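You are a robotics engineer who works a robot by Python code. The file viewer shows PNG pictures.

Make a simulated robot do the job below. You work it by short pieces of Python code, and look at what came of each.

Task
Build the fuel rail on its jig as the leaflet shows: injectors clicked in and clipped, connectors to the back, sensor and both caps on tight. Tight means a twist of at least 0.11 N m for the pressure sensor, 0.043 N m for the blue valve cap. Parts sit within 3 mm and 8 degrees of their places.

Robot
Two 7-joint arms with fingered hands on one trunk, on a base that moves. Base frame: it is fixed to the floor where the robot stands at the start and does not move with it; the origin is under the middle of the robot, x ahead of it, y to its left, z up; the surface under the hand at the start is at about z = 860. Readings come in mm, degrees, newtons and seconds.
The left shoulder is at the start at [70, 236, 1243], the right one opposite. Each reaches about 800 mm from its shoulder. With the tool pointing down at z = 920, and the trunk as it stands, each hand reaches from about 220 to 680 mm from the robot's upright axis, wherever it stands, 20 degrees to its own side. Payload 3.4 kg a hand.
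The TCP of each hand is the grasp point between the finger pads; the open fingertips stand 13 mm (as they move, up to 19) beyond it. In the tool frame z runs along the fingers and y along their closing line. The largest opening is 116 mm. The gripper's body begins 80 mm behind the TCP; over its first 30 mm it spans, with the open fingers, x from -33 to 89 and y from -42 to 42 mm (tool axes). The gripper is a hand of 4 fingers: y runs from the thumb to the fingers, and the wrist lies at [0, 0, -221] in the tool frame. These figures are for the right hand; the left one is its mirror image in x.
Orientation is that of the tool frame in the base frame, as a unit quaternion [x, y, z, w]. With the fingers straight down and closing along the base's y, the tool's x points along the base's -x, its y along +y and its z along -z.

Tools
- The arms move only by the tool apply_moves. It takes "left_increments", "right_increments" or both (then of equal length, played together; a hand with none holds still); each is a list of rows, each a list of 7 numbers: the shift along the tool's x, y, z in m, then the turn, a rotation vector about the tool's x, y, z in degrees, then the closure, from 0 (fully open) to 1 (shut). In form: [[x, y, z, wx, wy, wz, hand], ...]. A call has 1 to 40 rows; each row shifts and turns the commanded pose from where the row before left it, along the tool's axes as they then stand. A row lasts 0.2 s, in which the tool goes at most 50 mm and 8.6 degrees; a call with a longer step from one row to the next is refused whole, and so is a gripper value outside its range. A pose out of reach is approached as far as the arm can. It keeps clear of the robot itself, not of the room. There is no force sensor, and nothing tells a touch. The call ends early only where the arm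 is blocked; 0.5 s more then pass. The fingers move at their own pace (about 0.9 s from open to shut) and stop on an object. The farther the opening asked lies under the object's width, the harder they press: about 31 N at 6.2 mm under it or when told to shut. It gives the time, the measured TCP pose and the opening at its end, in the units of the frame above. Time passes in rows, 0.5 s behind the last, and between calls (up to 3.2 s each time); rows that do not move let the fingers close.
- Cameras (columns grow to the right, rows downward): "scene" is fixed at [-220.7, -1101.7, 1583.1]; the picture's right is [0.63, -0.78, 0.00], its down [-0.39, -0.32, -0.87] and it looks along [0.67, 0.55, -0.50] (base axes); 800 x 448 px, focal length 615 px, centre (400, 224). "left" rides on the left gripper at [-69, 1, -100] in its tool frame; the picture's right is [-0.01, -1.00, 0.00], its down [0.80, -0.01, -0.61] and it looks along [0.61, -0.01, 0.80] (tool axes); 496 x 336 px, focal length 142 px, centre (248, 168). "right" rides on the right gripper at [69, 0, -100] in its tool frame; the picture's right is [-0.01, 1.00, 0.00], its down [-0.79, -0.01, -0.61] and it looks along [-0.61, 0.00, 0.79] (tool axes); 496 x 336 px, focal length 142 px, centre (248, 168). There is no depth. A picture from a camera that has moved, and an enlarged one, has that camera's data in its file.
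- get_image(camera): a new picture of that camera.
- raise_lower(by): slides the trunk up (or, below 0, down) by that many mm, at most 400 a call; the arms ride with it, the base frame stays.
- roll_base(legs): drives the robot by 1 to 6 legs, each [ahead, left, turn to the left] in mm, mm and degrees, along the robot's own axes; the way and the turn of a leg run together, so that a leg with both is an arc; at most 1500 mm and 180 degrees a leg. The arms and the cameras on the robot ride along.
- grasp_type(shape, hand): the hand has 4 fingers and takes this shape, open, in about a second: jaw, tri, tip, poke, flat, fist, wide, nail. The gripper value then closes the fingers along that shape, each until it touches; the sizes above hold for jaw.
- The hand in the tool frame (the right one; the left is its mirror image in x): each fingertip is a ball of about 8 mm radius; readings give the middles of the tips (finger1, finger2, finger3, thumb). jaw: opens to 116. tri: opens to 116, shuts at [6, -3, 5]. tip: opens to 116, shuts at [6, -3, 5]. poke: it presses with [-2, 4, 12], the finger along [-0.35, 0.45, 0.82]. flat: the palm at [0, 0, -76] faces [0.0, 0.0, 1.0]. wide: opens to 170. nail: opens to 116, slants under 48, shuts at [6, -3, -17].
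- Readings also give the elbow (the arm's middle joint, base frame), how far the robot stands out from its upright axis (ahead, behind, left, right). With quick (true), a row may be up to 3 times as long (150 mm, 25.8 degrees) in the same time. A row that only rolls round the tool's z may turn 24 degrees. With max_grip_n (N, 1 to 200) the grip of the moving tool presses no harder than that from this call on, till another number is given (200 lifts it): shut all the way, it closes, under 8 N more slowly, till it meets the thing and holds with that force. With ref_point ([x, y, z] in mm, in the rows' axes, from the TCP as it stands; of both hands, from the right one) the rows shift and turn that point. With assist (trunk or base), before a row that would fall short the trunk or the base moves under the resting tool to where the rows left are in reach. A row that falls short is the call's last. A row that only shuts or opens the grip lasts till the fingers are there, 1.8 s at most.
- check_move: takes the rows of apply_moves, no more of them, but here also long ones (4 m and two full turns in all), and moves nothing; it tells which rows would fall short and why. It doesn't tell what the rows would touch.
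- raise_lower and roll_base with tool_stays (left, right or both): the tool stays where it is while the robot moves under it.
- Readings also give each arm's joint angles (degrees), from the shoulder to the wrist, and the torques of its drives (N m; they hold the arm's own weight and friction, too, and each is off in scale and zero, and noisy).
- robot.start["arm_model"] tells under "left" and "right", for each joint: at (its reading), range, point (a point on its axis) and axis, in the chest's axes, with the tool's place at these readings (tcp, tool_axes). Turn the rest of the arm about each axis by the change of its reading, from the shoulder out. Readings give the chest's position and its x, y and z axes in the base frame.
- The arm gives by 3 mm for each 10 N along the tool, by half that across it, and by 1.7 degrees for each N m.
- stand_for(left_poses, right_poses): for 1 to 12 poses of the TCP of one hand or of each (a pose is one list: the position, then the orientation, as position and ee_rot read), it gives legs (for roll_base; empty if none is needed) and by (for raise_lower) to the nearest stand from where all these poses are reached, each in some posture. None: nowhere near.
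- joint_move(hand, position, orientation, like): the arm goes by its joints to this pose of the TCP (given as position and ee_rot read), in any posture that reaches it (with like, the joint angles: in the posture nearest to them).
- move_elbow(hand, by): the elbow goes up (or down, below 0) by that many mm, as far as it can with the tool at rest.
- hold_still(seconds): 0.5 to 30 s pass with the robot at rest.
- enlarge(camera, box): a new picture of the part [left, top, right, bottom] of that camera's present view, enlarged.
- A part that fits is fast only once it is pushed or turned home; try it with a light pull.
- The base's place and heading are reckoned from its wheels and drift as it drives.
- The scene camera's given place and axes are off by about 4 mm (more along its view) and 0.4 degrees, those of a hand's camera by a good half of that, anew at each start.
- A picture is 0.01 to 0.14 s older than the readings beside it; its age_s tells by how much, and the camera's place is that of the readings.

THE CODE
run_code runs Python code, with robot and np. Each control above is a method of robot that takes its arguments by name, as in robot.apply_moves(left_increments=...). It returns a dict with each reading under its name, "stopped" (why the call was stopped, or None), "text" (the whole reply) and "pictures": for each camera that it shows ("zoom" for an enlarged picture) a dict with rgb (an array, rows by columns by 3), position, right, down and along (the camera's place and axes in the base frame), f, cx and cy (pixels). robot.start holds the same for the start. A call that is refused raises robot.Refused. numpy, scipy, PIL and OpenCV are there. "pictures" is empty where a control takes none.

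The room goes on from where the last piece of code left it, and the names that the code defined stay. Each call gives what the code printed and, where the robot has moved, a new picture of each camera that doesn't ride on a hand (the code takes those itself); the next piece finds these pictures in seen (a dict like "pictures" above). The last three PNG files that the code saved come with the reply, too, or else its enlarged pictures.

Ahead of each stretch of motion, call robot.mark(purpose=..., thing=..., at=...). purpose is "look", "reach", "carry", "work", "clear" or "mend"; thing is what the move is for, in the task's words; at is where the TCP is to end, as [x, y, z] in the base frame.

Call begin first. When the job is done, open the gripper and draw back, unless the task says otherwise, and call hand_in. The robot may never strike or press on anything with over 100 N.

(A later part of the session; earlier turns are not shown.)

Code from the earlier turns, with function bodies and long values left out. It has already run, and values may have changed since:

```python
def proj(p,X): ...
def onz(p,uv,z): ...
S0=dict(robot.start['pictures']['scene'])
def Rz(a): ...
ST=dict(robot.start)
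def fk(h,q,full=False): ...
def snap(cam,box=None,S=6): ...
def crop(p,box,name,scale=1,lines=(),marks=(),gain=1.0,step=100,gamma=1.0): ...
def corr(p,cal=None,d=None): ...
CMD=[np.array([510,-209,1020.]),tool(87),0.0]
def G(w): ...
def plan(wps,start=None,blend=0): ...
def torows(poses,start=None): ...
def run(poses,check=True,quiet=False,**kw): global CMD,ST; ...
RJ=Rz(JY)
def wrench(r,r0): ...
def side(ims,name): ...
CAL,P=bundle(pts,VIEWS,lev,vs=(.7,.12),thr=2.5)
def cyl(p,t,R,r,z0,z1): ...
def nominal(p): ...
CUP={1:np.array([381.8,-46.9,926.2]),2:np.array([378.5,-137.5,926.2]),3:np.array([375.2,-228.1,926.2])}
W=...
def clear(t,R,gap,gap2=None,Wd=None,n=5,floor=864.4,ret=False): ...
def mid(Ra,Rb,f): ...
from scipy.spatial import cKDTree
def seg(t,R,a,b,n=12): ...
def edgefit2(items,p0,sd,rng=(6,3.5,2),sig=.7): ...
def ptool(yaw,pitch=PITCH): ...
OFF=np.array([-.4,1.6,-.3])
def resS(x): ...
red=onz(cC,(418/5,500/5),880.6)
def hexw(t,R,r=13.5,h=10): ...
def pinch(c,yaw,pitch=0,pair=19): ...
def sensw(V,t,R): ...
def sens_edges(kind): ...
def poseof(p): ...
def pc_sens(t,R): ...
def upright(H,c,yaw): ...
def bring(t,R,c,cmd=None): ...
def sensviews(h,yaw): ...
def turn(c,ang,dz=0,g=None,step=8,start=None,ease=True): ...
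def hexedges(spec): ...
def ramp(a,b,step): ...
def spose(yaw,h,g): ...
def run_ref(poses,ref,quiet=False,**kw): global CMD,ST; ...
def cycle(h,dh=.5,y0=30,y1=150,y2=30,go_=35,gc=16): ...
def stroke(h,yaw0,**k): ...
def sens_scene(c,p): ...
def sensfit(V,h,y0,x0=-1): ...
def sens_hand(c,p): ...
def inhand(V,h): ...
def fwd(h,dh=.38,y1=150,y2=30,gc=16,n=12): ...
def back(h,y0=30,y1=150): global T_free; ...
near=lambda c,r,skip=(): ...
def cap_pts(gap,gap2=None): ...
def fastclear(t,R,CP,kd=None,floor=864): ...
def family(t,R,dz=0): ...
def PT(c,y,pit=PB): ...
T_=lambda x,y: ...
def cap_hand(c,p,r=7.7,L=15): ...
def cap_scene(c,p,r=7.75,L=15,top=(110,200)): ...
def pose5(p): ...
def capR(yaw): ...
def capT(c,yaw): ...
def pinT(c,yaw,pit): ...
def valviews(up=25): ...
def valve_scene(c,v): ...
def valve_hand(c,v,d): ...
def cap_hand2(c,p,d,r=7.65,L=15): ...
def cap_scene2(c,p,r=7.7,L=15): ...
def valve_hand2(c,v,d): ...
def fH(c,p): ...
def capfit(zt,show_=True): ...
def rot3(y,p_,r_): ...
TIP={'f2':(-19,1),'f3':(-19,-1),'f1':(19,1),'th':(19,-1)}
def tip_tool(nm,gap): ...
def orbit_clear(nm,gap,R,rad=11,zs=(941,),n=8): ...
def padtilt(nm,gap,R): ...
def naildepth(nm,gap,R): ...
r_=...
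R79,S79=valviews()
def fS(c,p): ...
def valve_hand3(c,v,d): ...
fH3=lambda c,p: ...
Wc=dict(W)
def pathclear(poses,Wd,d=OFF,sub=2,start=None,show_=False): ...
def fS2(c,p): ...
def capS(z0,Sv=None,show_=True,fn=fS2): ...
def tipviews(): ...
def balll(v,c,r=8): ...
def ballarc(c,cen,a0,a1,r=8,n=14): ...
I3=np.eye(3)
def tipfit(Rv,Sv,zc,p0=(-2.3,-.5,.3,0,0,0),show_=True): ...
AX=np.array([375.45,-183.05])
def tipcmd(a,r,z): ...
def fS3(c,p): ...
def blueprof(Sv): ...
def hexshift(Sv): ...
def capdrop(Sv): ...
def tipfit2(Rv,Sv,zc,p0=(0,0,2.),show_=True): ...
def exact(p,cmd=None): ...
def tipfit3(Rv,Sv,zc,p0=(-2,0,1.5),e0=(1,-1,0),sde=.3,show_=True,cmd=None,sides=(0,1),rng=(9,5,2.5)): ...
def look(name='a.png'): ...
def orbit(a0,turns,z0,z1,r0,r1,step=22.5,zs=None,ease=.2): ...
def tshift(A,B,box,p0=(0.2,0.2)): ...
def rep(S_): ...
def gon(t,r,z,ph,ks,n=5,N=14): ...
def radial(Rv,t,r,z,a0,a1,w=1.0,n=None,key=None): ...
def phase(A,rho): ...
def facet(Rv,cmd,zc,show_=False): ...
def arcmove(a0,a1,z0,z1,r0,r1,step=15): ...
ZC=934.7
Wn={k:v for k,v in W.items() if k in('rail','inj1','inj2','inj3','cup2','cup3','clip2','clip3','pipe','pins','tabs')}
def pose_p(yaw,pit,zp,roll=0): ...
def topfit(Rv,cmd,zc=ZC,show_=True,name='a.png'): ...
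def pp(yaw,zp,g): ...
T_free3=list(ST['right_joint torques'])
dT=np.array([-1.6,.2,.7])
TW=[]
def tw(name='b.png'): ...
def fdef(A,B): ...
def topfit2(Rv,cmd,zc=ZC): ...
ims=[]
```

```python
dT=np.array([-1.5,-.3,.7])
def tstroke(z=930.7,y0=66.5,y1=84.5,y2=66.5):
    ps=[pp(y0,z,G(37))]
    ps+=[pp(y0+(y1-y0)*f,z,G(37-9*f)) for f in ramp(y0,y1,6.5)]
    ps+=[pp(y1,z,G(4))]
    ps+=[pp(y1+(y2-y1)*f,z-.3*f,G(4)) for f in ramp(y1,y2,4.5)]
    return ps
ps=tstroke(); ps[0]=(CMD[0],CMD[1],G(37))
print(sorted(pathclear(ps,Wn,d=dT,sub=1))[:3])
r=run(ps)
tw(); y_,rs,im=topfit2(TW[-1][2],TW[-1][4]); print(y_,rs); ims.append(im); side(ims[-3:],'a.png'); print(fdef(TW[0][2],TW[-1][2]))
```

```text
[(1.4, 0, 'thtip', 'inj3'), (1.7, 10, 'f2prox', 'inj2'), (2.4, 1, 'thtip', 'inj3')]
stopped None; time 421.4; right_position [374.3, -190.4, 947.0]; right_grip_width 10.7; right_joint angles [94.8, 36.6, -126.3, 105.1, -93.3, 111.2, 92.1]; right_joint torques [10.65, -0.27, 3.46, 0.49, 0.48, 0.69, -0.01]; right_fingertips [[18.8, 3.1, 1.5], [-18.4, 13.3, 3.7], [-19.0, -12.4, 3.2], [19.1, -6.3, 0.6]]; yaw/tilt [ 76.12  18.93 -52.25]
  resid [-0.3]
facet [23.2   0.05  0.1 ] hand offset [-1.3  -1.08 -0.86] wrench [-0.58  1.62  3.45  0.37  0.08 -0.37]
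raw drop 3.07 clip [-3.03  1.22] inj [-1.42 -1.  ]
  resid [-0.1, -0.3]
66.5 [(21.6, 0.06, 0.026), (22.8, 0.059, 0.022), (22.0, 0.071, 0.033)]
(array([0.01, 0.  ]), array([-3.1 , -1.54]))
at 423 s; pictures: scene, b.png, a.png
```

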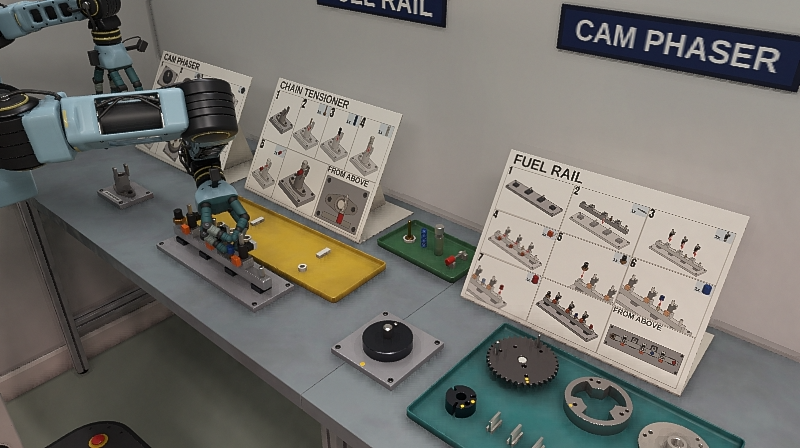

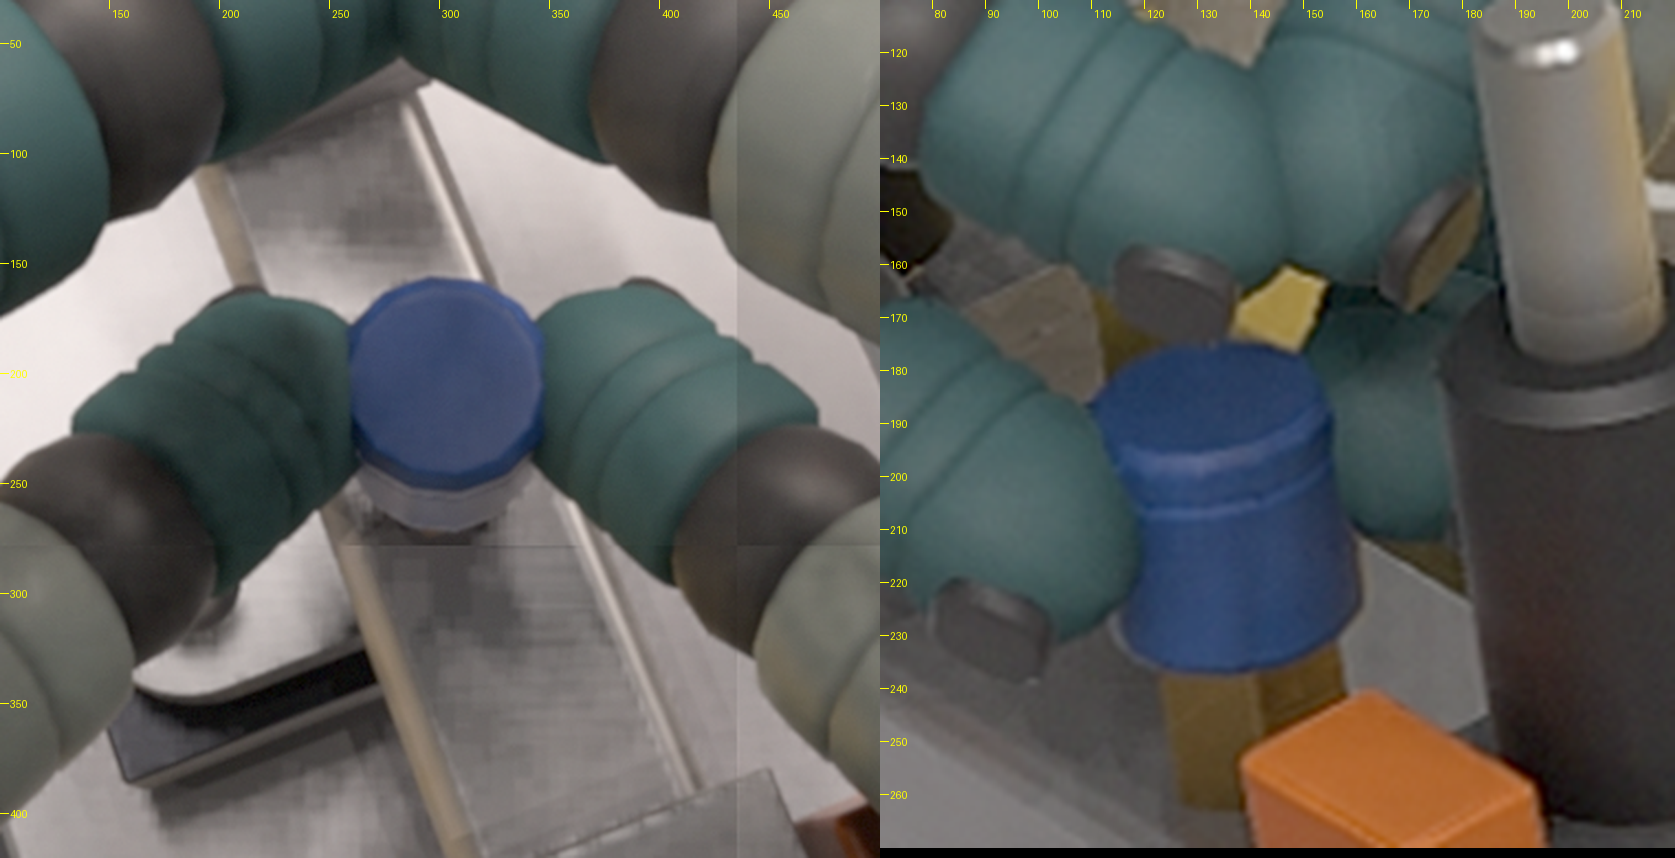

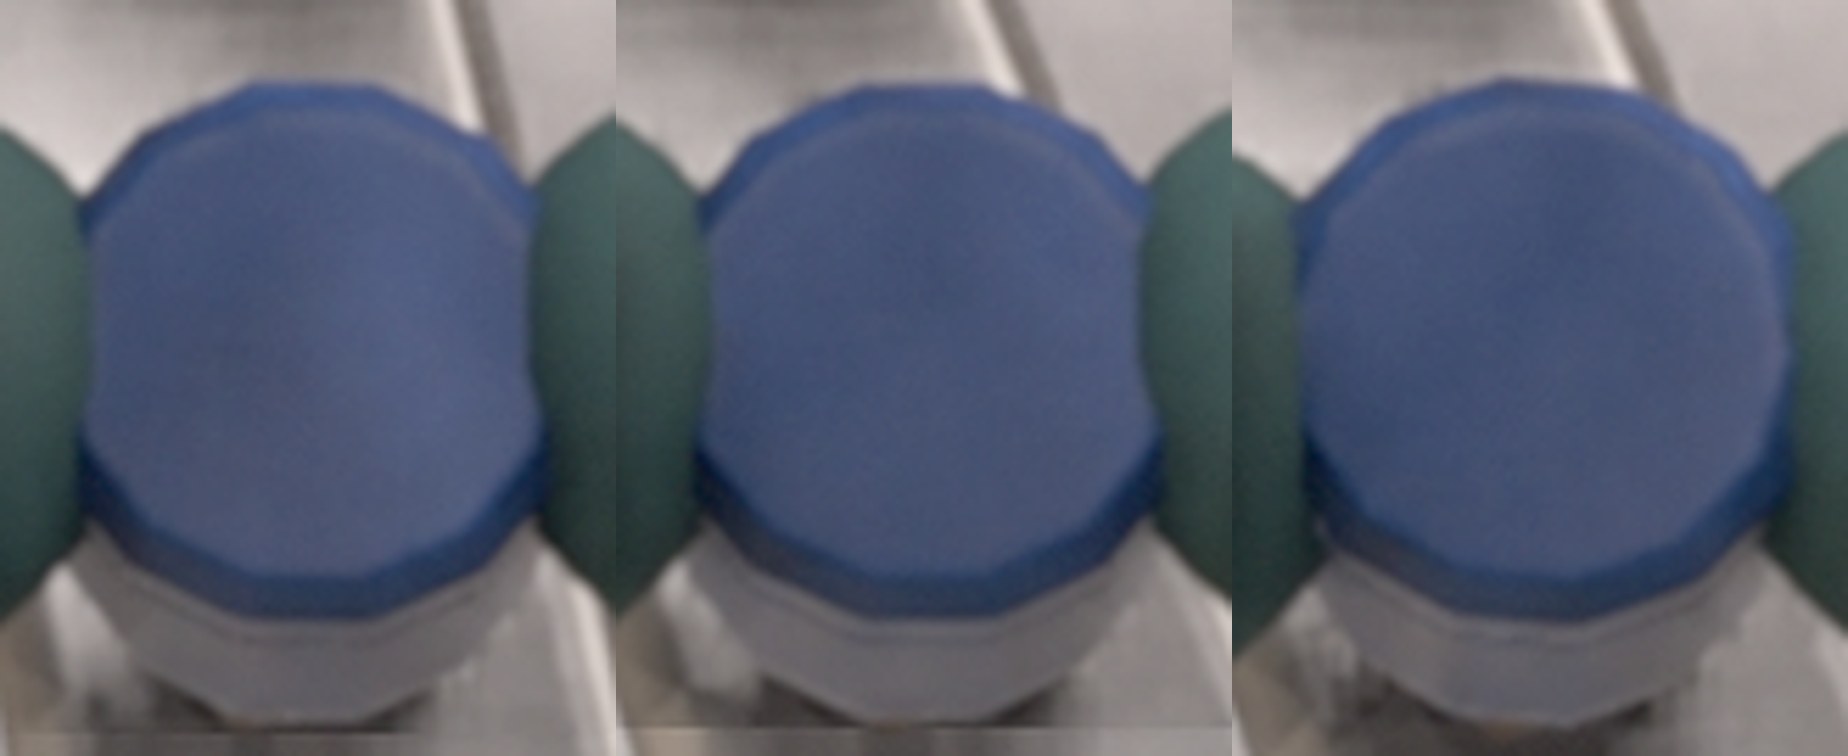

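```python
ims=ims[-1:]
def stp(label):
    Rv=nominal(snap('right',[230,150,290,200])); Rv0=Rv
    Rv=nominal(snap('right',[200,140,300,230])); y_,rs,im=topfit2(Rv,CMD); print(label,'t',ST['time'],'yaw',y_,rs,'torques',ST['right_joint torques'],'tips',ST['right_fingertips'][1:3]); ims.append(im); TW.append((rs,ST,Rv,None,list(CMD))); return Rv
run([(CMD[0],CMD[1],G(37))],check=False,quiet=True); stp('open')
run([pp(66.5+18*f,930.7,G(37-11*f)) for f in ramp(0,18,6.5)],quiet=True); stp('back')
run([(CMD[0],CMD[1],G(4))],check=False,quiet=True); Ra=stp('closed')
side(ims,'a.png')
```

```text
resid [-0.2, 0.7]
open t 426.0 yaw 66.5 [(7.5, 0.059, 0.091), (17.6, 0.035, 0.02), (18.1, 0.028, 0.109)] torques [11.09, 0.1, 2.76, 0.26, -0.02, 0.67, -0.09] tips [[-19.4, 27.1, 4.7], [-19.4, -26.5, 4.7]]
  resid [-0.4, 0.9]
back t 427.4 yaw 84.5 [(18.5, 0.042, 0.022), (1.3, 0.034, 0.018), (0.8, 0.03, 0.037)] torques [9.97, -0.46, 2.34, 0.76, -0.14, 0.57, -0.08] tips [[-18.9, 20.9, 5.2], [-19.0, -20.5, 4.3]]
  resid [-1.2, -0.2]
closed t 428.8 yaw 84.5 [(1.8, 0.037, 0.033), (18.7, 0.049, 0.023), (17.2, 0.047, 0.025)] torques [10.74, -1.01, 2.75, 0.28, -0.27, 1.15, -0.07] tips [[-19.1, 12.5, 4.9], [-19.3, -12.7, 5.1]]
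at 429 s; pictures: scene
```

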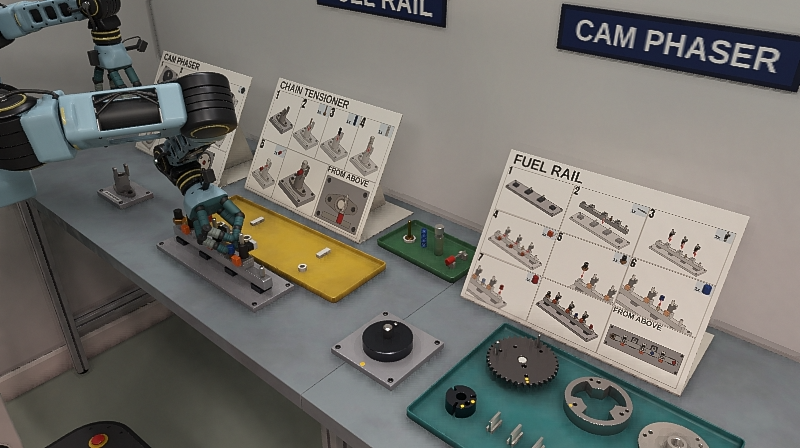

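```python
def topfit2(Rv,cmd,zc=ZC):
    V=exact(Rv,cmd); c=corr(V); yaw=np.degrees(np.arctan2(cmd[1][1,1],cmd[1][0,1]))-90
    b=Rv['rgb'].astype(float); m=(b[...,2]-b[...,0]>22)&(b[...,2]>b[...,1]+12); ys,xs=np.nonzero(m); y0,y1=np.percentile(ys,[.3,99.7])
    t0=onz(c,(np.median(xs[(ys<y0+12)|(ys>y1-12)])+.5,(y0+y1)/2+.5),zc-.9)+[0,0,.9]
    def ar(p,r,z,a0,a1): a=np.radians(yaw+np.linspace(a0,a1,16)); return np.c_[r*np.cos(a),r*np.sin(a),0*a+z]+p
    def fh(c,p): return [ar(p,7.65,-.9,130,230),ar(p,7.65,-.9,-50,50)]
    p,e=edgefit2([(V,fh)],t0,[1,1,.3],rng=(4,3,2))
    key=lambda pf:pf[:,2]-pf[:,0]; res_=[]
    def ph1(A,rho):
        M=np.c_[np.ones_like(A),np.cos(A),np.sin(A),np.cos(14*A),np.sin(14*A)]; x=np.linalg.lstsq(M,rho,rcond=None)[0]
        return round(np.degrees(np.arctan2(x[4],x[3]))/14%(360/14),1),round(np.hypot(x[3],x[4]),3),round(np.std(rho-M@x),3)
    res_.append(ph1(*radial(V,p,7.65,-.9,yaw+135,yaw+225,w=.6,key=key)))
    res_.append(ph1(*radial(V,p,7.65,-.9,yaw-45,yaw+45,w=.6,key=key)))
    res_.append(ph1(*radial(V,p,6.6,0,yaw-45,yaw+45,w=.6,key=lambda pf:pf.sum(1))))
    uv=proj(c,p); im=crop(V,[uv[0]-70,uv[1]-60,uv[0]+70,uv[1]+75],None,3.3,gamma=.6,step=0)
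    return round(yaw,1),[tuple(float(b) for b in a) for a in res_],im,np.round(uv,1)
ims=[]
for T_w in TW[-4:]:
    y_,rs,im,uv=topfit2(T_w[2],T_w[4]); print(y_,rs,uv); ims.append(im)
side(ims,'c.png')
def capwrench(A,B,cmd):
    w_=wrench(A,B); arm=(np.r_[AX,931]-cmd[0]-dT)/1000; return np.r_[w_[:3],w_[3:]-np.cross(arm,w_[:3])]
print(capwrench(TW[-4][1],TW[-3][1],TW[-4][4]))
q=np.array(TW[-4][1]['right_joint angles']); p_,A_,J_=fk('right',q,1); print([np.round(a,2) for pt,a in J_])
```

```text
resid [-0.2, -0.3]
66.5 [(21.6, 0.06, 0.026), (22.8, 0.059, 0.022), (22.0, 0.071, 0.033)] [302.3 202.3]
  resid [-0.3, -0.3]
66.5 [(20.8, 0.071, 0.018), (22.9, 0.071, 0.022), (22.7, 0.063, 0.025)] [298.8 199.7]
  resid [-0.2, -0.2]
84.5 [(23.2, 0.074, 0.014), (23.5, 0.066, 0.023), (21.8, 0.063, 0.021)] [304.3 200.1]
  resid [-0.3, -0.3]
84.5 [(23.8, 0.058, 0.029), (23.1, 0.073, 0.016), (22.7, 0.07, 0.017)] [297.9 201.7]
[-1.33  2.44  0.97 -0.13 -0.   -0.13]
[array([ 0., -1.,  0.]), array([ 0.09,  0.  , -1.  ]), array([ 0.8 , -0.6 ,  0.07]), array([0.28, 0.48, 0.83]), array([ 0.3 ,  0.78, -0.55]), array([-0.92,  0.38,  0.03]), array([-0.32, -0.75, -0.58])]
at 429 s; pictures: c.png
```

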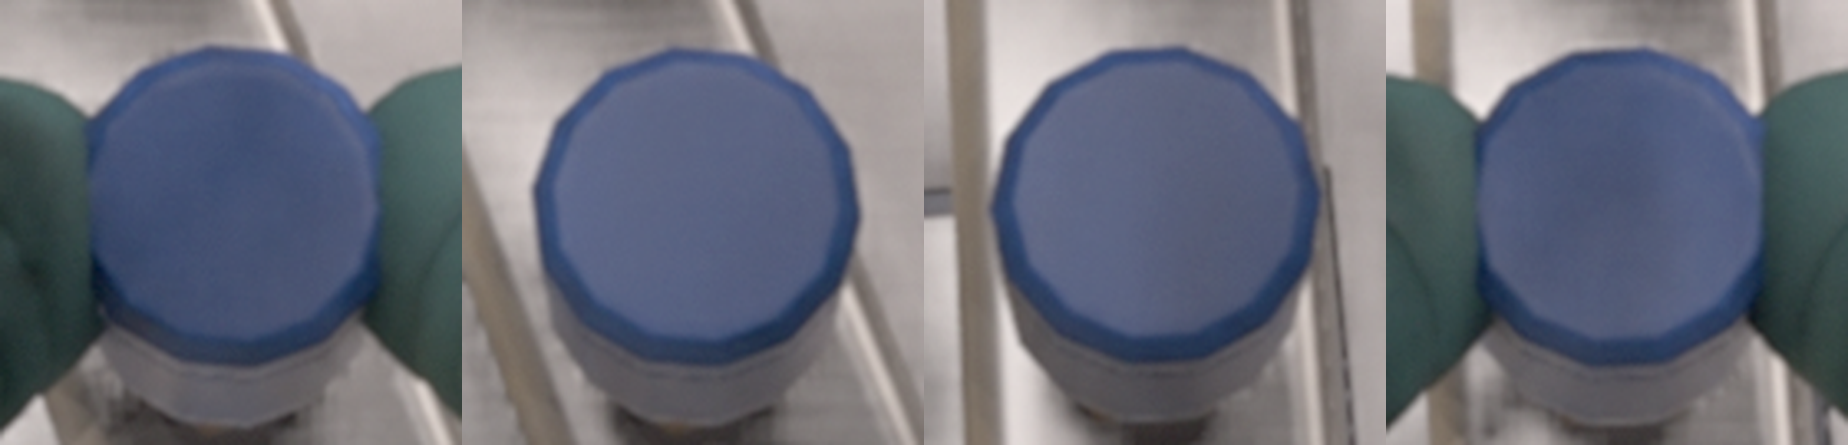

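```python
Sa=ST
run([pp(84.5-18*f,930.7-.3*f,G(4)) for f in ramp(0,18,4.5)]); Sb=ST
Rb=nominal(snap('right',[200,140,300,230])); y_,rs,im,uv=topfit2(Rb,CMD); print(y_,rs,uv); TW.append((rs,ST,Rb,None,list(CMD)))
print('finger shift px',fdef(Ra,Rb))
side([crop(Ra,[100,80,500,380],None,2.3,gamma=.65,step=50),crop(Rb,[100,80,500,380],None,2.3,gamma=.65,step=50)],'b.png')
print(capwrench(Sb,TW[-4][1],CMD))
```

```text
stopped None; time 430.2; right_position [372.5, -191.1, 946.0]; right_grip_width 8.3; right_joint angles [94.4, 36.9, -125.8, 105.3, -93.8, 111.6, 91.9]; right_joint torques [11.14, 0.24, 3.18, 0.24, 0.32, 1.37, 0.02]; right_fingertips [[19.2, 4.8, 0.3], [-19.2, 13.4, 5.1], [-19.3, -11.9, 3.8], [19.3, -4.8, 2.4]]; yaw/tilt [ 76.36  18.62 -52.25]
  resid [-0.4, -0.4]
66.5 [(21.2, 0.067, 0.025), (23.0, 0.039, 0.073), (21.3, 0.078, 0.026)] [302.9 202.2]
finger shift px (array([5.21, 2.25]), array([ 3.59, -1.38]))
[-1.49  0.38  3.13 -0.16 -0.02 -0.12]
at 430 s; pictures: scene, b.png
```

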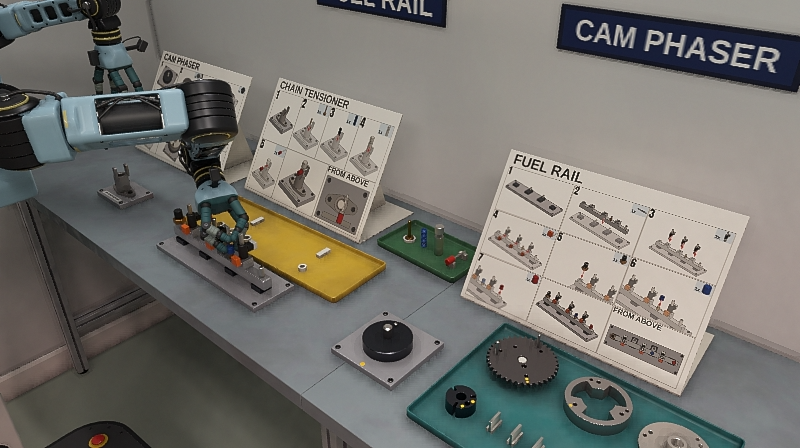

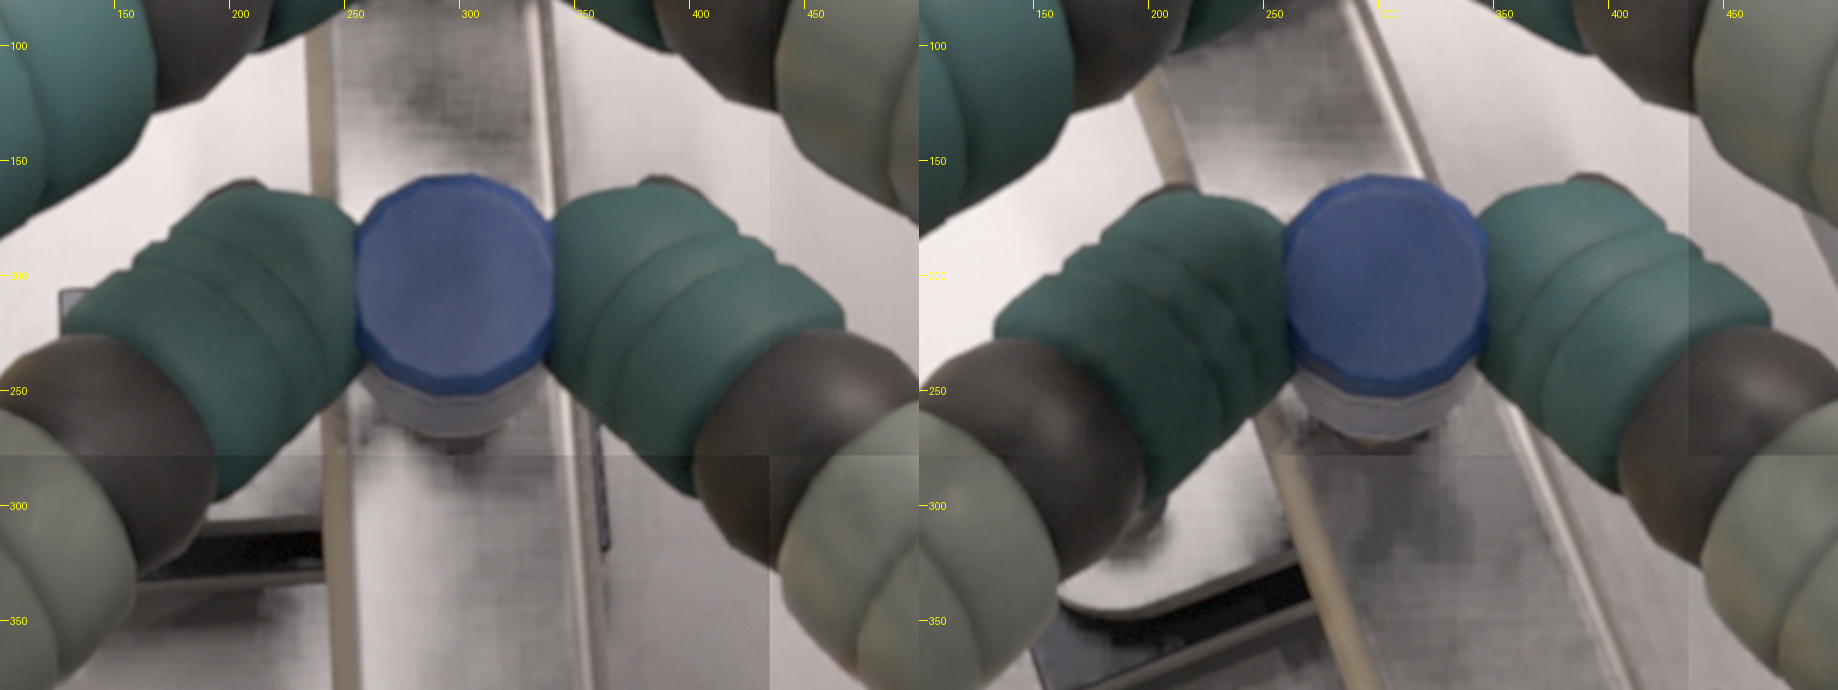

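```python
Lf=snap('scene',[465,262,545,322],6); Lg=snap('scene',[530,282,690,395],5)
side([crop(Lf,[0,0,480,360],None,1.7,step=0),crop(Lg,[0,0,800,565],None,1.25,step=0)],'a.png')
c=proj(corr(S0),np.array([481,46,872.])); Sr=snap('scene',[int(c[0])-20,int(c[1])-18,int(c[0])+20,int(c[1])+18])
c=proj(corr(S0),np.array(P['Kpipe'])); Sp=snap('scene',[int(c[0])-20,int(c[1])-18,int(c[0])+20,int(c[1])+22])
side([crop(Sr,[0,0,240,216],None,3.6,gamma=.7,step=20),crop(Sp,[0,0,240,240],None,3.6,gamma=.7,step=20,lines=cyl(Sp,np.array(P['Kpipe']),I3,5,-21.8,0))],'b.png')
print(r_,red,P['Kpipe'])
```

```text
10 [481.01  46.07 880.6 ] [ 373.18 -282.7   927.84]
at 430 s; pictures: a.png, b.png
```

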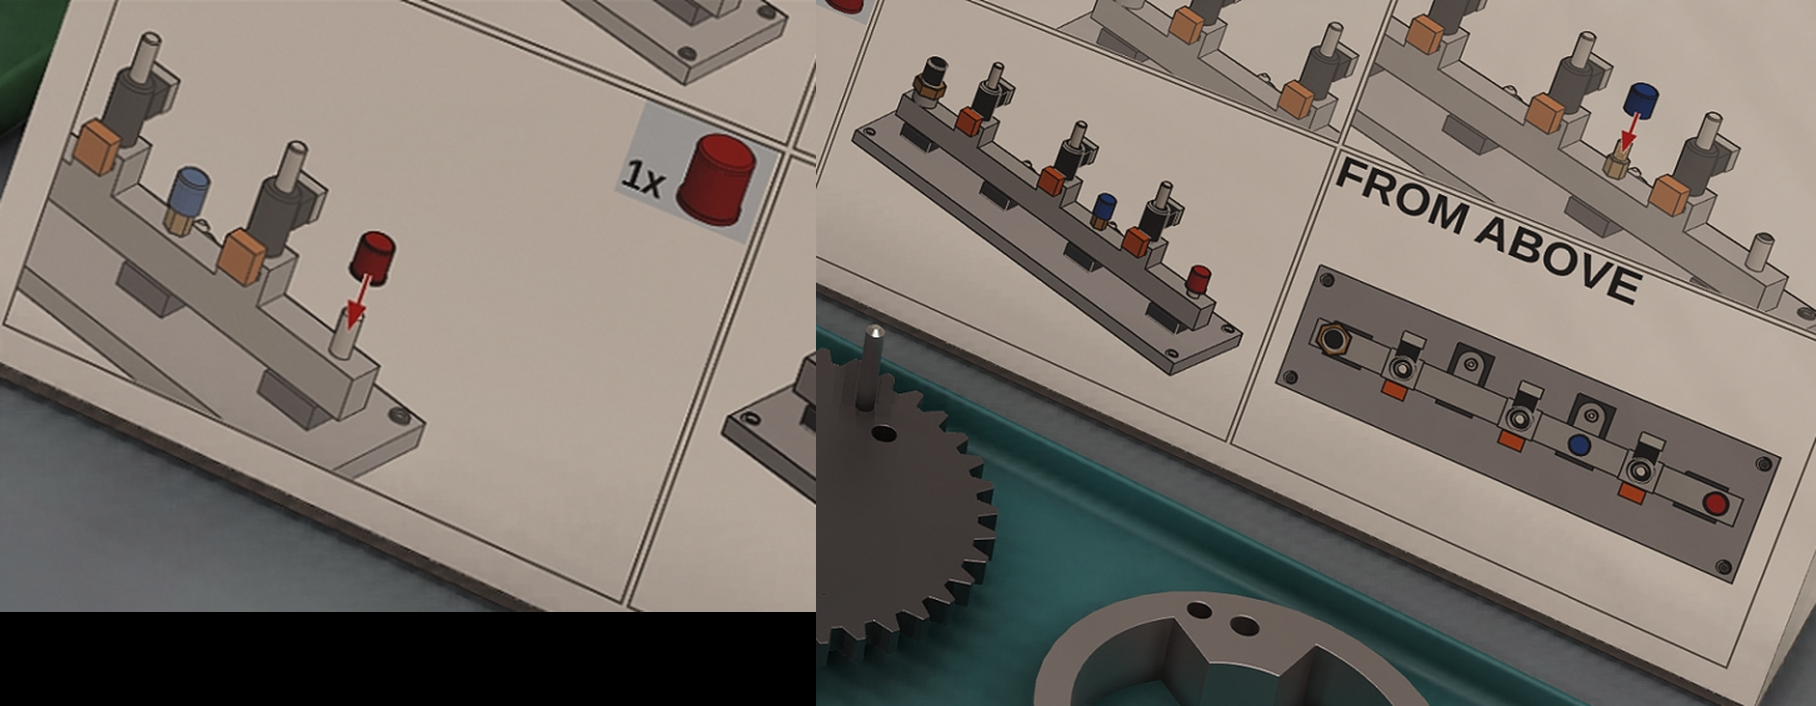

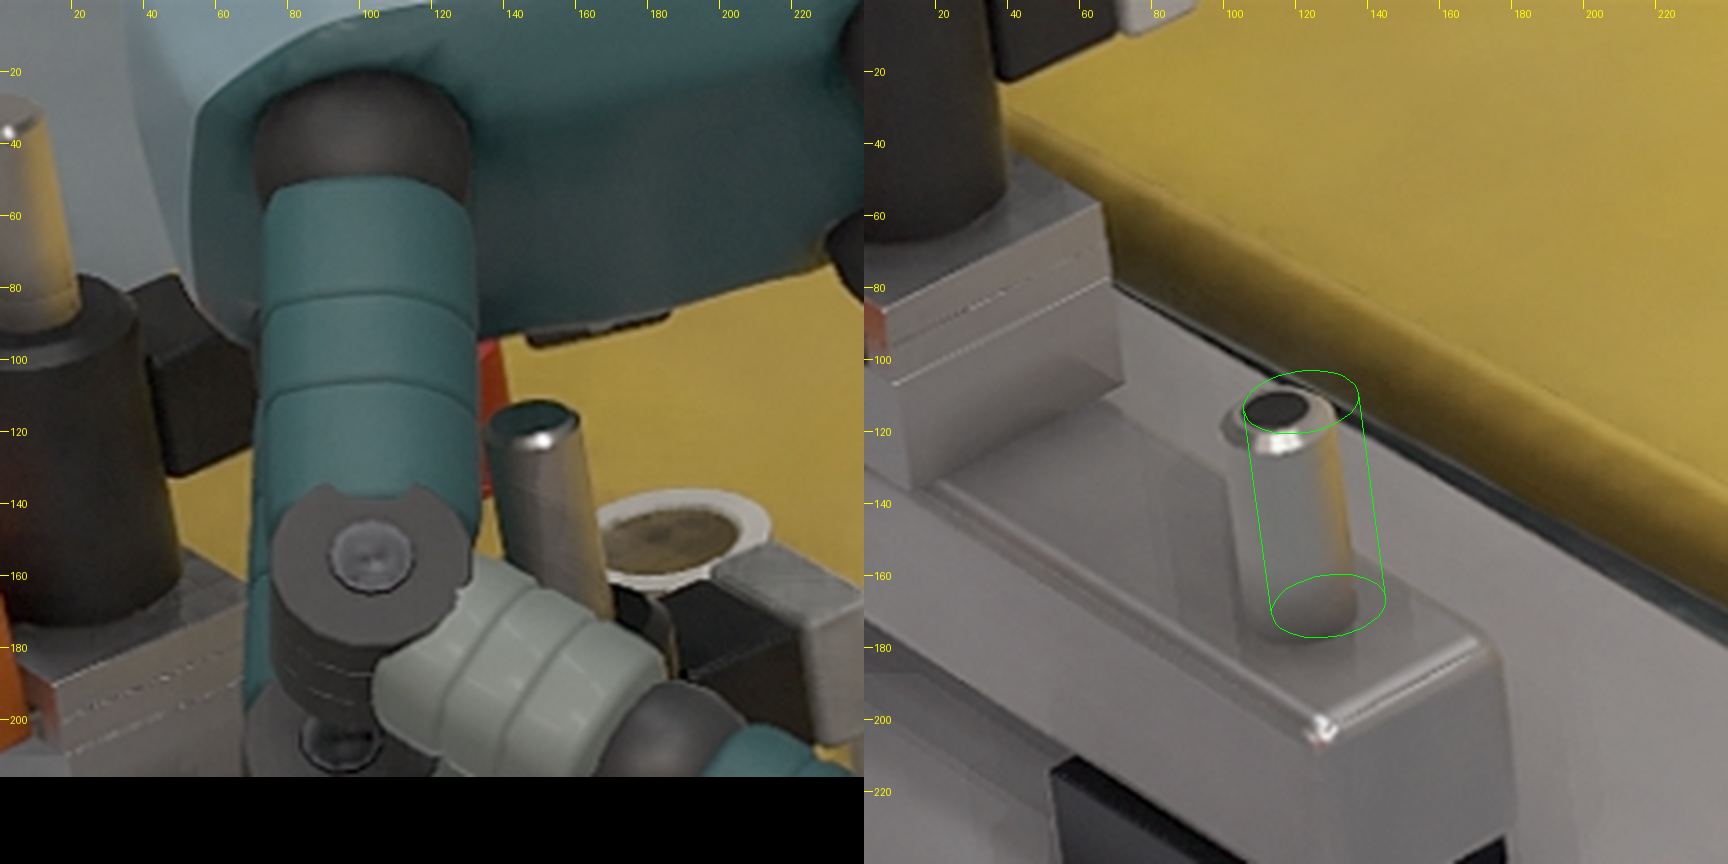

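```python
RED=np.array([480.6,44.8,880.6]); PIPE=np.array([370.5,-282.6,927.8])
Wt={k:v for k,v in W.items() if k!='red'}; KDt=cKDTree(np.vstack(list(Wt.values())))
Wp={k:v for k,v in Wc.items() if k!='pipe'}; KDp=cKDTree(np.vstack(list(Wp.values())))
def pose_c(c,yaw,pit): R=ptool(yaw,pit); return np.array(c,float)-R@[-19,0,4.3],R
CPa=cap_pts(30,30); CPb=cap_pts(0,9); CPc=cap_pts(38,38)
for pit in (12,18,24,30,36):
    print('pitch',pit)
    print('  tray',[(y_,round(float(min(fastclear(*pose_c(RED-[0,0,4],y_,pit),C_,KDt,floor=800)[0] for C_ in (CPa,CPb))),1)) for y_ in range(40,141,10)])
    print('  pipe',[(y_,round(float(min(fastclear(*pose_c(PIPE-[0,0,3],y_,pit),C_,KDp)[0] for C_ in (CPc,CPb))),1)) for y_ in range(40,141,10)])
print(np.unique(np.round(W['rings'][:,2])), W['rings'].min(0),W['rings'].max(0))
```

```text
pitch 12
  tray [(40, 1.5), (50, 1.5), (60, 1.5), (70, 1.5), (80, 1.5), (90, 1.5), (100, 1.5), (110, 1.5), (120, 1.5), (130, 1.5), (140, 3.2)]
  pipe [(40, 9.5), (50, 10.1), (60, 10.1), (70, 10.1), (80, 10.1), (90, 10.1), (100, 10.1), (110, 10.1), (120, 9.1), (130, 5.7), (140, 2.2)]
pitch 18
  tray [(40, 5.4), (50, 5.4), (60, 5.4), (70, 5.4), (80, 5.4), (90, 5.4), (100, 5.4), (110, 5.4), (120, 5.4), (130, 5.4), (140, 6.4)]
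  pipe [(40, 4.0), (50, 9.9), (60, 10.1), (70, 10.1), (80, 10.1), (90, 10.1), (100, 10.1), (110, 10.0), (120, 5.6), (130, 2.9), (140, -1.4)]
pitch 24
  tray [(40, 9.1), (50, 9.1), (60, 9.1), (70, 9.1), (80, 8.7), (90, 8.1), (100, 8.2), (110, 8.8), (120, 9.1), (130, 9.1), (140, 9.7)]
  pipe [(40, -2.6), (50, 2.9), (60, 8.8), (70, 10.1), (80, 10.1), (90, 10.1), (100, 10.1), (110, 5.7), (120, 2.0), (130, -2.5), (140, -6.3)]
pitch 30
  tray [(40, 12.6), (50, 12.6), (60, 11.6), (70, 10.0), (80, 8.7), (90, 8.0), (100, 8.0), (110, 8.4), (120, 9.6), (130, 11.2), (140, 9.8)]
  pipe [(40, -8.9), (50, -4.0), (60, 2.0), (70, 8.7), (80, 10.1), (90, 10.1), (100, 7.1), (110, 1.3), (120, -3.9), (130, -8.9), (140, -9.9)]
pitch 36
  tray [(40, 12.5), (50, 13.9), (60, 11.6), (70, 10.0), (80, 8.7), (90, 8.0), (100, 7.7), (110, 8.0), (120, 8.9), (130, 10.2), (140, 9.8)]
  pipe [(40, -11.0), (50, -10.1), (60, -4.4), (70, 3.1), (80, 9.9), (90, 9.9), (100, 2.6), (110, -4.4), (120, -10.0), (130, -11.0), (140, -12.9)]
[864. 865. 866. 868. 869. 870. 871. 872. 873. 874.] [ 466.06 -106.24  864.  ] [488.44  11.54 874.5 ]
at 430 s; pictures: none, as the robot has not moved
```

```python
PR_=24; YR=78
tR,RR=pose_c(RED-[0,0,4],YR,PR_); tRc=tR-OFF-[-1.2,-.8,0]
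p0,R0,_=CMD
st=[p0,R0,G(38)]
pa,Ra_,_=pp(76,930.7+16,0)
wps=[(pa,Ra_,G(38),8,4),(pa+[0,0,48],mid(Ra_,RR,.15),G(36),20,6),(np.array([440,-90,1010.]),mid(Ra_,RR,.6),G(34),38,7),(tRc+[0,-14,62],RR,G(32),38,7),(tRc+[0,0,28],RR,G(32),16,5)]
PP_=plan(wps,start=st,blend=1.5)
pc=pathclear(PP_,Wc,d=np.array([-1.5,0,0.5]),start=st); print(len(PP_),pc[1::2])
c=robot.check_move(right_increments=torows(PP_))['text']; print(c)
if min(a[0] for a in pc)>1.4 and 'every row is in reach' in c:
    robot.mark(purpose='clear',thing='blue valve cap',at=[float(a) for a in pa+[0,0,48]])
    run([(p0,R0,G(38))],check=False); print(capwrench(Sb,ST,CMD))
    Rb2=nominal(snap('right',[200,140,300,230])); print(topfit2(Rb2,CMD)[:2])
    robot.mark(purpose='reach',thing='red cap',at=[float(a) for a in tR])
    r=run(PP_)
```

```text
16 [(3.4, 0, 'thtip', 'inj3'), (8.8, 1, 'thtip', 'inj3'), (11.8, 2, 'f2prox', 'inj2'), (15.4, 3, 'thtip', 'inj3'), (25.3, 4, 'f2mid', 'inj2'), (24.1, 5, 'f2mid', 'inj2'), (6.5, 6, 'f2tip', 'inj2'), (22.1, 7, 'f2tip', 'inj2'), (30.2, 8, 'f2mid', 'inj1'), (26.4, 9, 'f2tip', 'inj1'), (29.8, 10, 'f2tip', 'inj1'), (31.9, 11, 'f1tip', 'inj1'), (46.7, 12, 'f1mid', 'sensor'), (36.1, 13, 'f2tip', 'red'), (25.0, 14, 'f2tip', 'red'), (21.0, 15, 'f2tip', 'red')]
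every row is in reach
right fingertips at the last pose, as now bent (base frame): [[470.0, 13.0, 924.0], [469.0, 47.0, 905.0], [494.0, 42.0, 906.0], [480.0, 10.0, 923.0]]
stopped None; time 431.3; right_position [372.5, -190.5, 948.0]; right_grip_width 38.4; right_joint angles [94.4, 36.9, -125.7, 105.2, -93.6, 111.6, 92.0]; right_joint torques [10.77, -0.32, 2.71, 0.62, -0.02, 0.65, -0.06]; right_fingertips [[18.7, 27.3, 5.1], [-19.2, 26.8, 4.5], [-18.7, -27.6, 3.5], [18.8, -26.9, 4.7]]; yaw/tilt [ 76.12  18.93 -52.25]
[-0.86 -0.43  3.55  0.01  0.06 -0.24]
  resid [-0.3, -0.3]
(np.float64(66.5), [(21.2, 0.06, 0.021), (21.6, 0.071, 0.02), (21.3, 0.069, 0.017)])
stopped None; time 435.1; right_position [478.8, 29.5, 917.6]; right_grip_width 32.7; right_joint angles [90.6, 11.4, -113.1, 80.7, -89.4, 91.0, 81.3]; right_joint torques [12.24, 0.28, 3.29, -0.48, -0.22, 0.22, -0.14]; right_fingertips [[19.1, 23.8, 3.8], [-18.2, 24.5, 4.7], [-19.0, -24.3, 5.4], [19.0, -24.2, 4.1]]; yaw/tilt [ 78.81   4.9  -23.42]
at 435 s; pictures: scene, 1871_zoom.png, 1872_zoom.png, 1873_zoom.png
```

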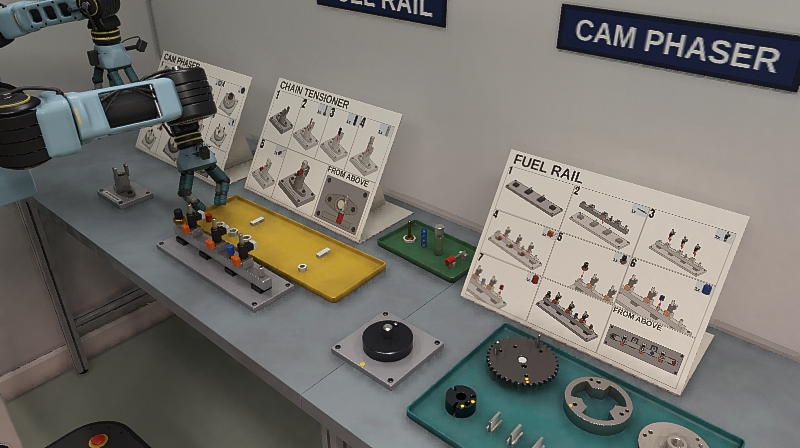

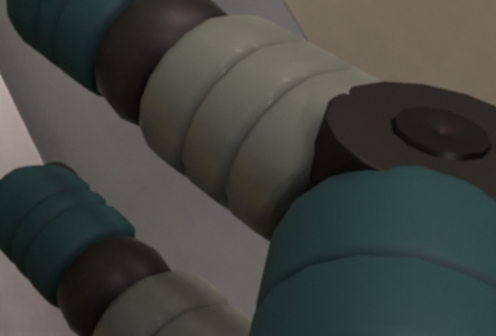

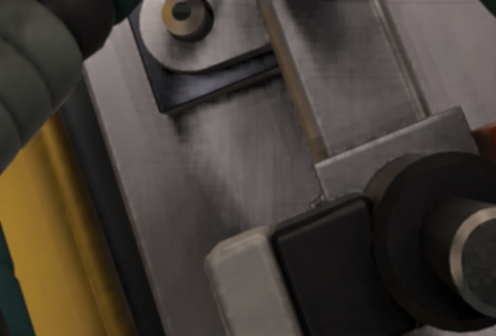

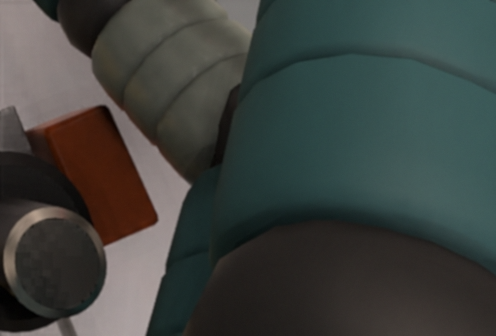

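```python
Rv=nominal(snap('right',[215,150,282,215])); c=proj(corr(S0),np.array([481,46,872.])); Sr=snap('scene',[int(c[0])-20,int(c[1])-26,int(c[0])+20,int(c[1])+12])
Sw3=snap('scene',[165,195,285,305],4)
fw=[CMD[0]+OFF+CMD[1]@np.array([x,s_*24,4.5]) for x,s_ in TIP.values()]
side([crop(Rv,[0,0,402,390],None,2.2,gamma=.7,step=50,lines=cyl(Rv,RED,I3,8,-16,0)),crop(Sr,[0,0,240,228],None,3.8,gamma=.7,step=20,lines=cyl(Sr,RED,I3,8,-16,0)+sum([balll(Sr,f_) for f_ in fw],[]))],'a.png')
crop(Sw3,[0,0,480,440],'b.png',2.2,gamma=.7,step=50)
```

```text
at 435 s; pictures: a.png, b.png
```

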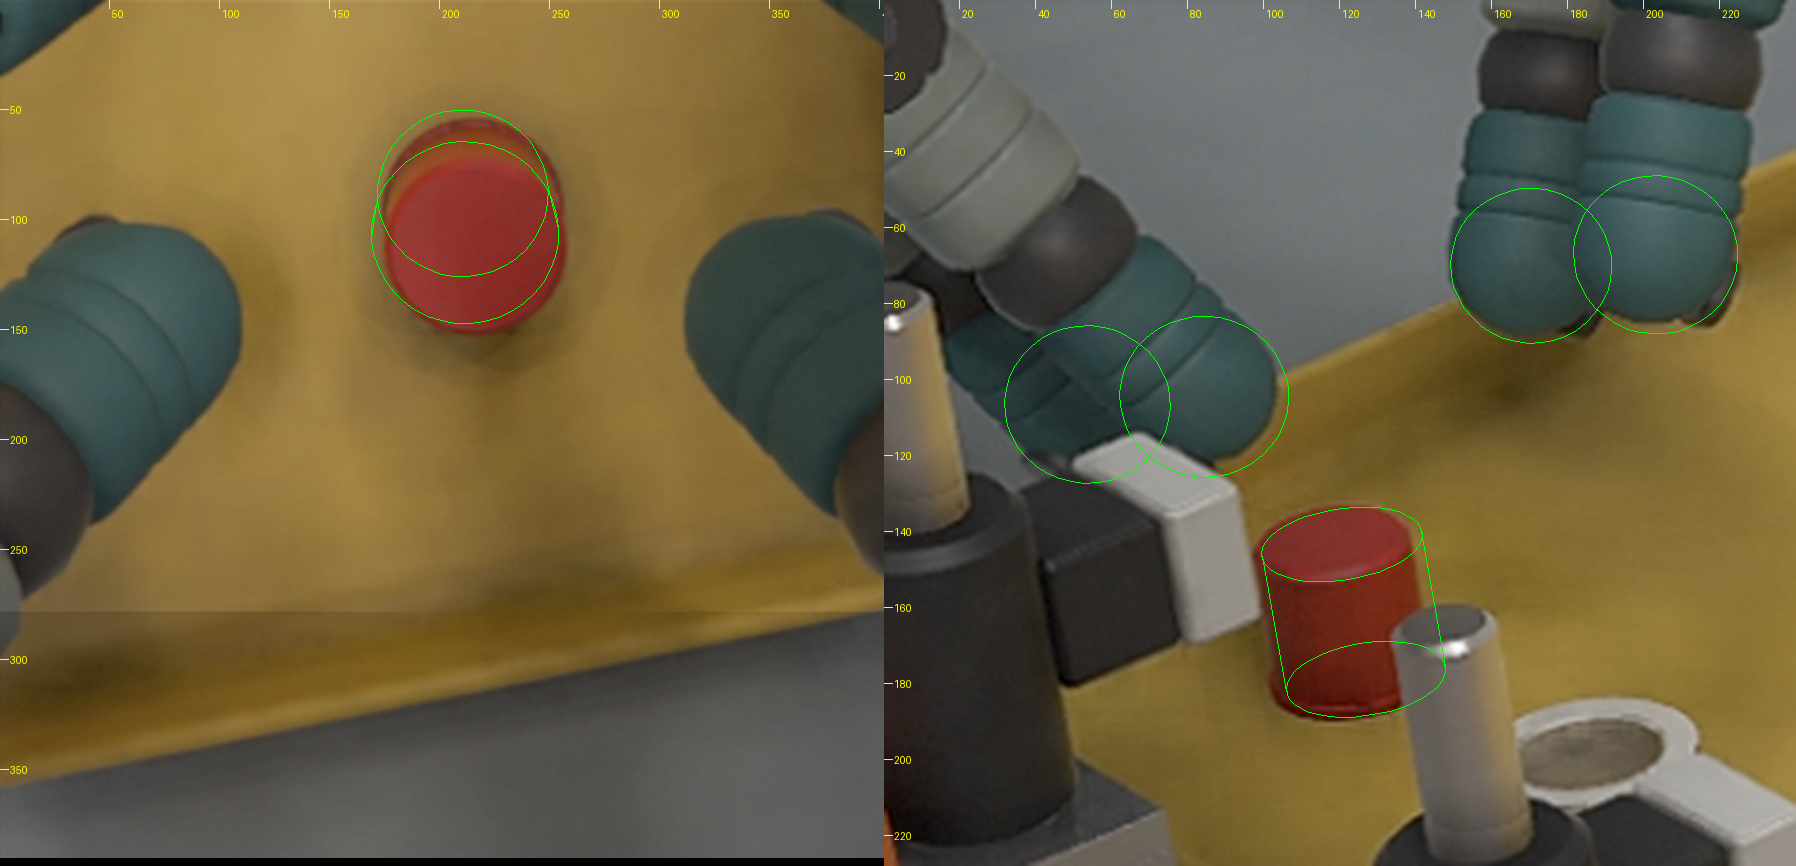

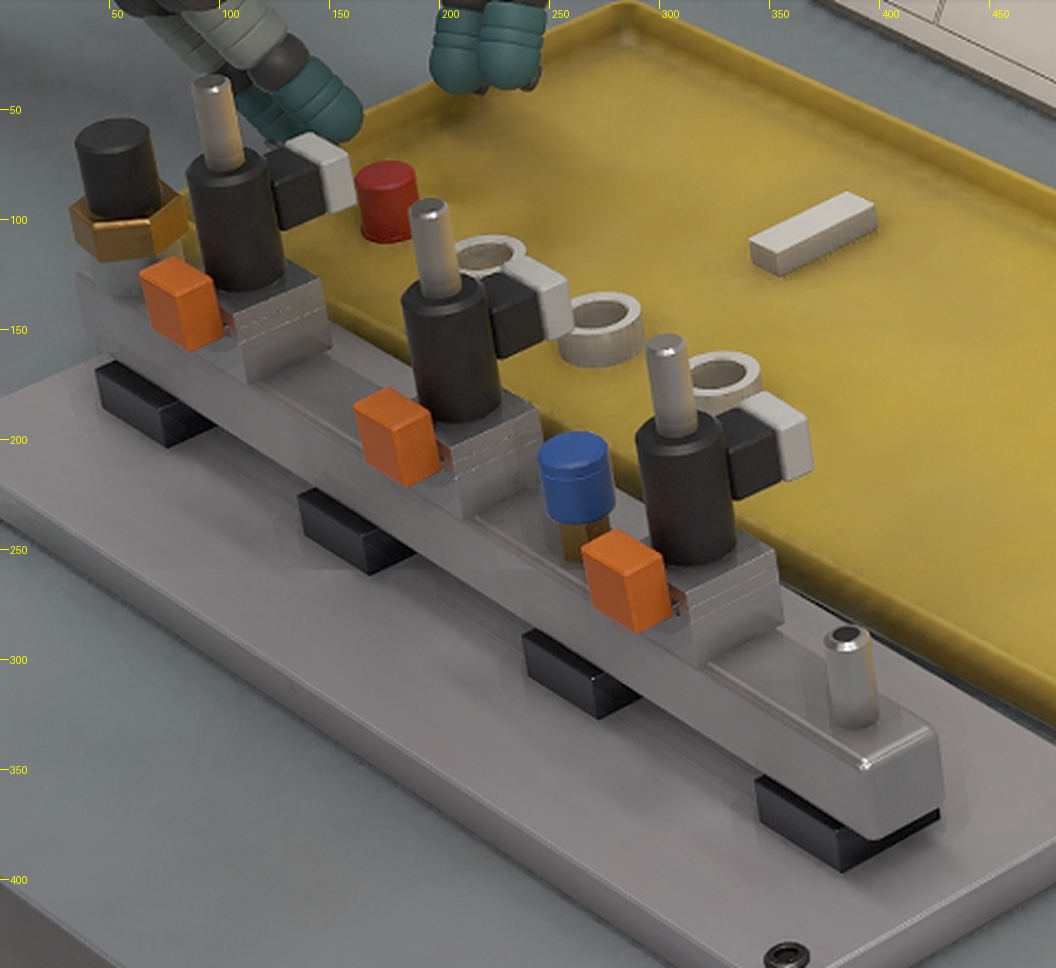

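```python
def clipgap(i,out0=1.):
    c=proj(corr(S0),CUP[i]); Sv=snap('scene',[int(c[0])-26,int(c[1])-12,int(c[0])+18,int(c[1])+18])
    def fn(c,p):
        tk=CUP[i]+[p[0],p[1],0]; t=tk+RJ@[-12-p[2],p[3],-7.5]; R=RJ@Rz(p[4])
        L=[seg(tk,RJ,[-12,-12,0],[12,-12,0]),seg(tk,RJ,[12,-12,-1],[12,-12,-15]),seg(tk,RJ,[12,-11,0],[12,-2,0]),seg(tk,RJ,[-12,-12,-9],[-12,-12,-19])]
        L+=[seg(t,R,[-9.8,8.4,1],[-9.8,8.4,16]),seg(t,R,[0,-8.4,6],[0,-8.4,16]),seg(t,R,[-9,8.4,16.8],[-1,8.4,16.8]),seg(t,R,[0,7,16.8],[0,-7,16.8]),seg(t,R,[-9.8,7,0],[-9.8,-7,0]),seg(t,R,[-9,-8.4,0],[-1,-8.4,0])]
        return L
    p,e=edgefit2([(Sv,fn)],[0,0,out0,0,0],[1.5,.5,1.5,.3,1],rng=(7,4,2)); print(i,p,e)
    return p,crop(Sv,[20,0,230,180],None,2.9,gamma=.7,step=0,lines=fn(corr(Sv),p)),Sv
o=[clipgap(i) for i in (1,2,3)]; side([a[1] for a in o],'a.png')
side([crop(TW[-1][2],[330,0,600,540],None,1.6,gamma=.65,step=0),crop(TW[0][2],[200,0,480,540],None,1.6,gamma=.65,step=0),crop(TW[-3][2],[200,0,480,540],None,1.6,gamma=.65,step=0),crop(R79,[200,0,480,540],None,1.6,gamma=.65,step=0)],'b.png')
```

```text
resid [0.3, 0.0, 0.6, 0.4, 0.0, 0.2, -0.8, -0.8, 1.1, 0.7]
1 [ 0.38 -0.33  1.03  0.24 -1.39] [0.11 0.16 0.14 0.22 0.63]
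  resid [0.5, -0.0, 0.6, 0.7, -0.1, 0.2, -0.9, -1.1, 1.1, 0.8]
2 [-0.88 -0.35  0.85 -0.14 -2.22] [0.11 0.15 0.14 0.21 0.64]
  resid [-0.0, -0.1, 0.0, 0.7, -0.1, 1.1, -1.0, 0.4, -2.1, 0.8]
3 [ 0.82 -0.03  1.61  0.34 -0.57] [0.1  0.13 0.18 0.22 0.94]
at 435 s; pictures: a.png, b.png
```

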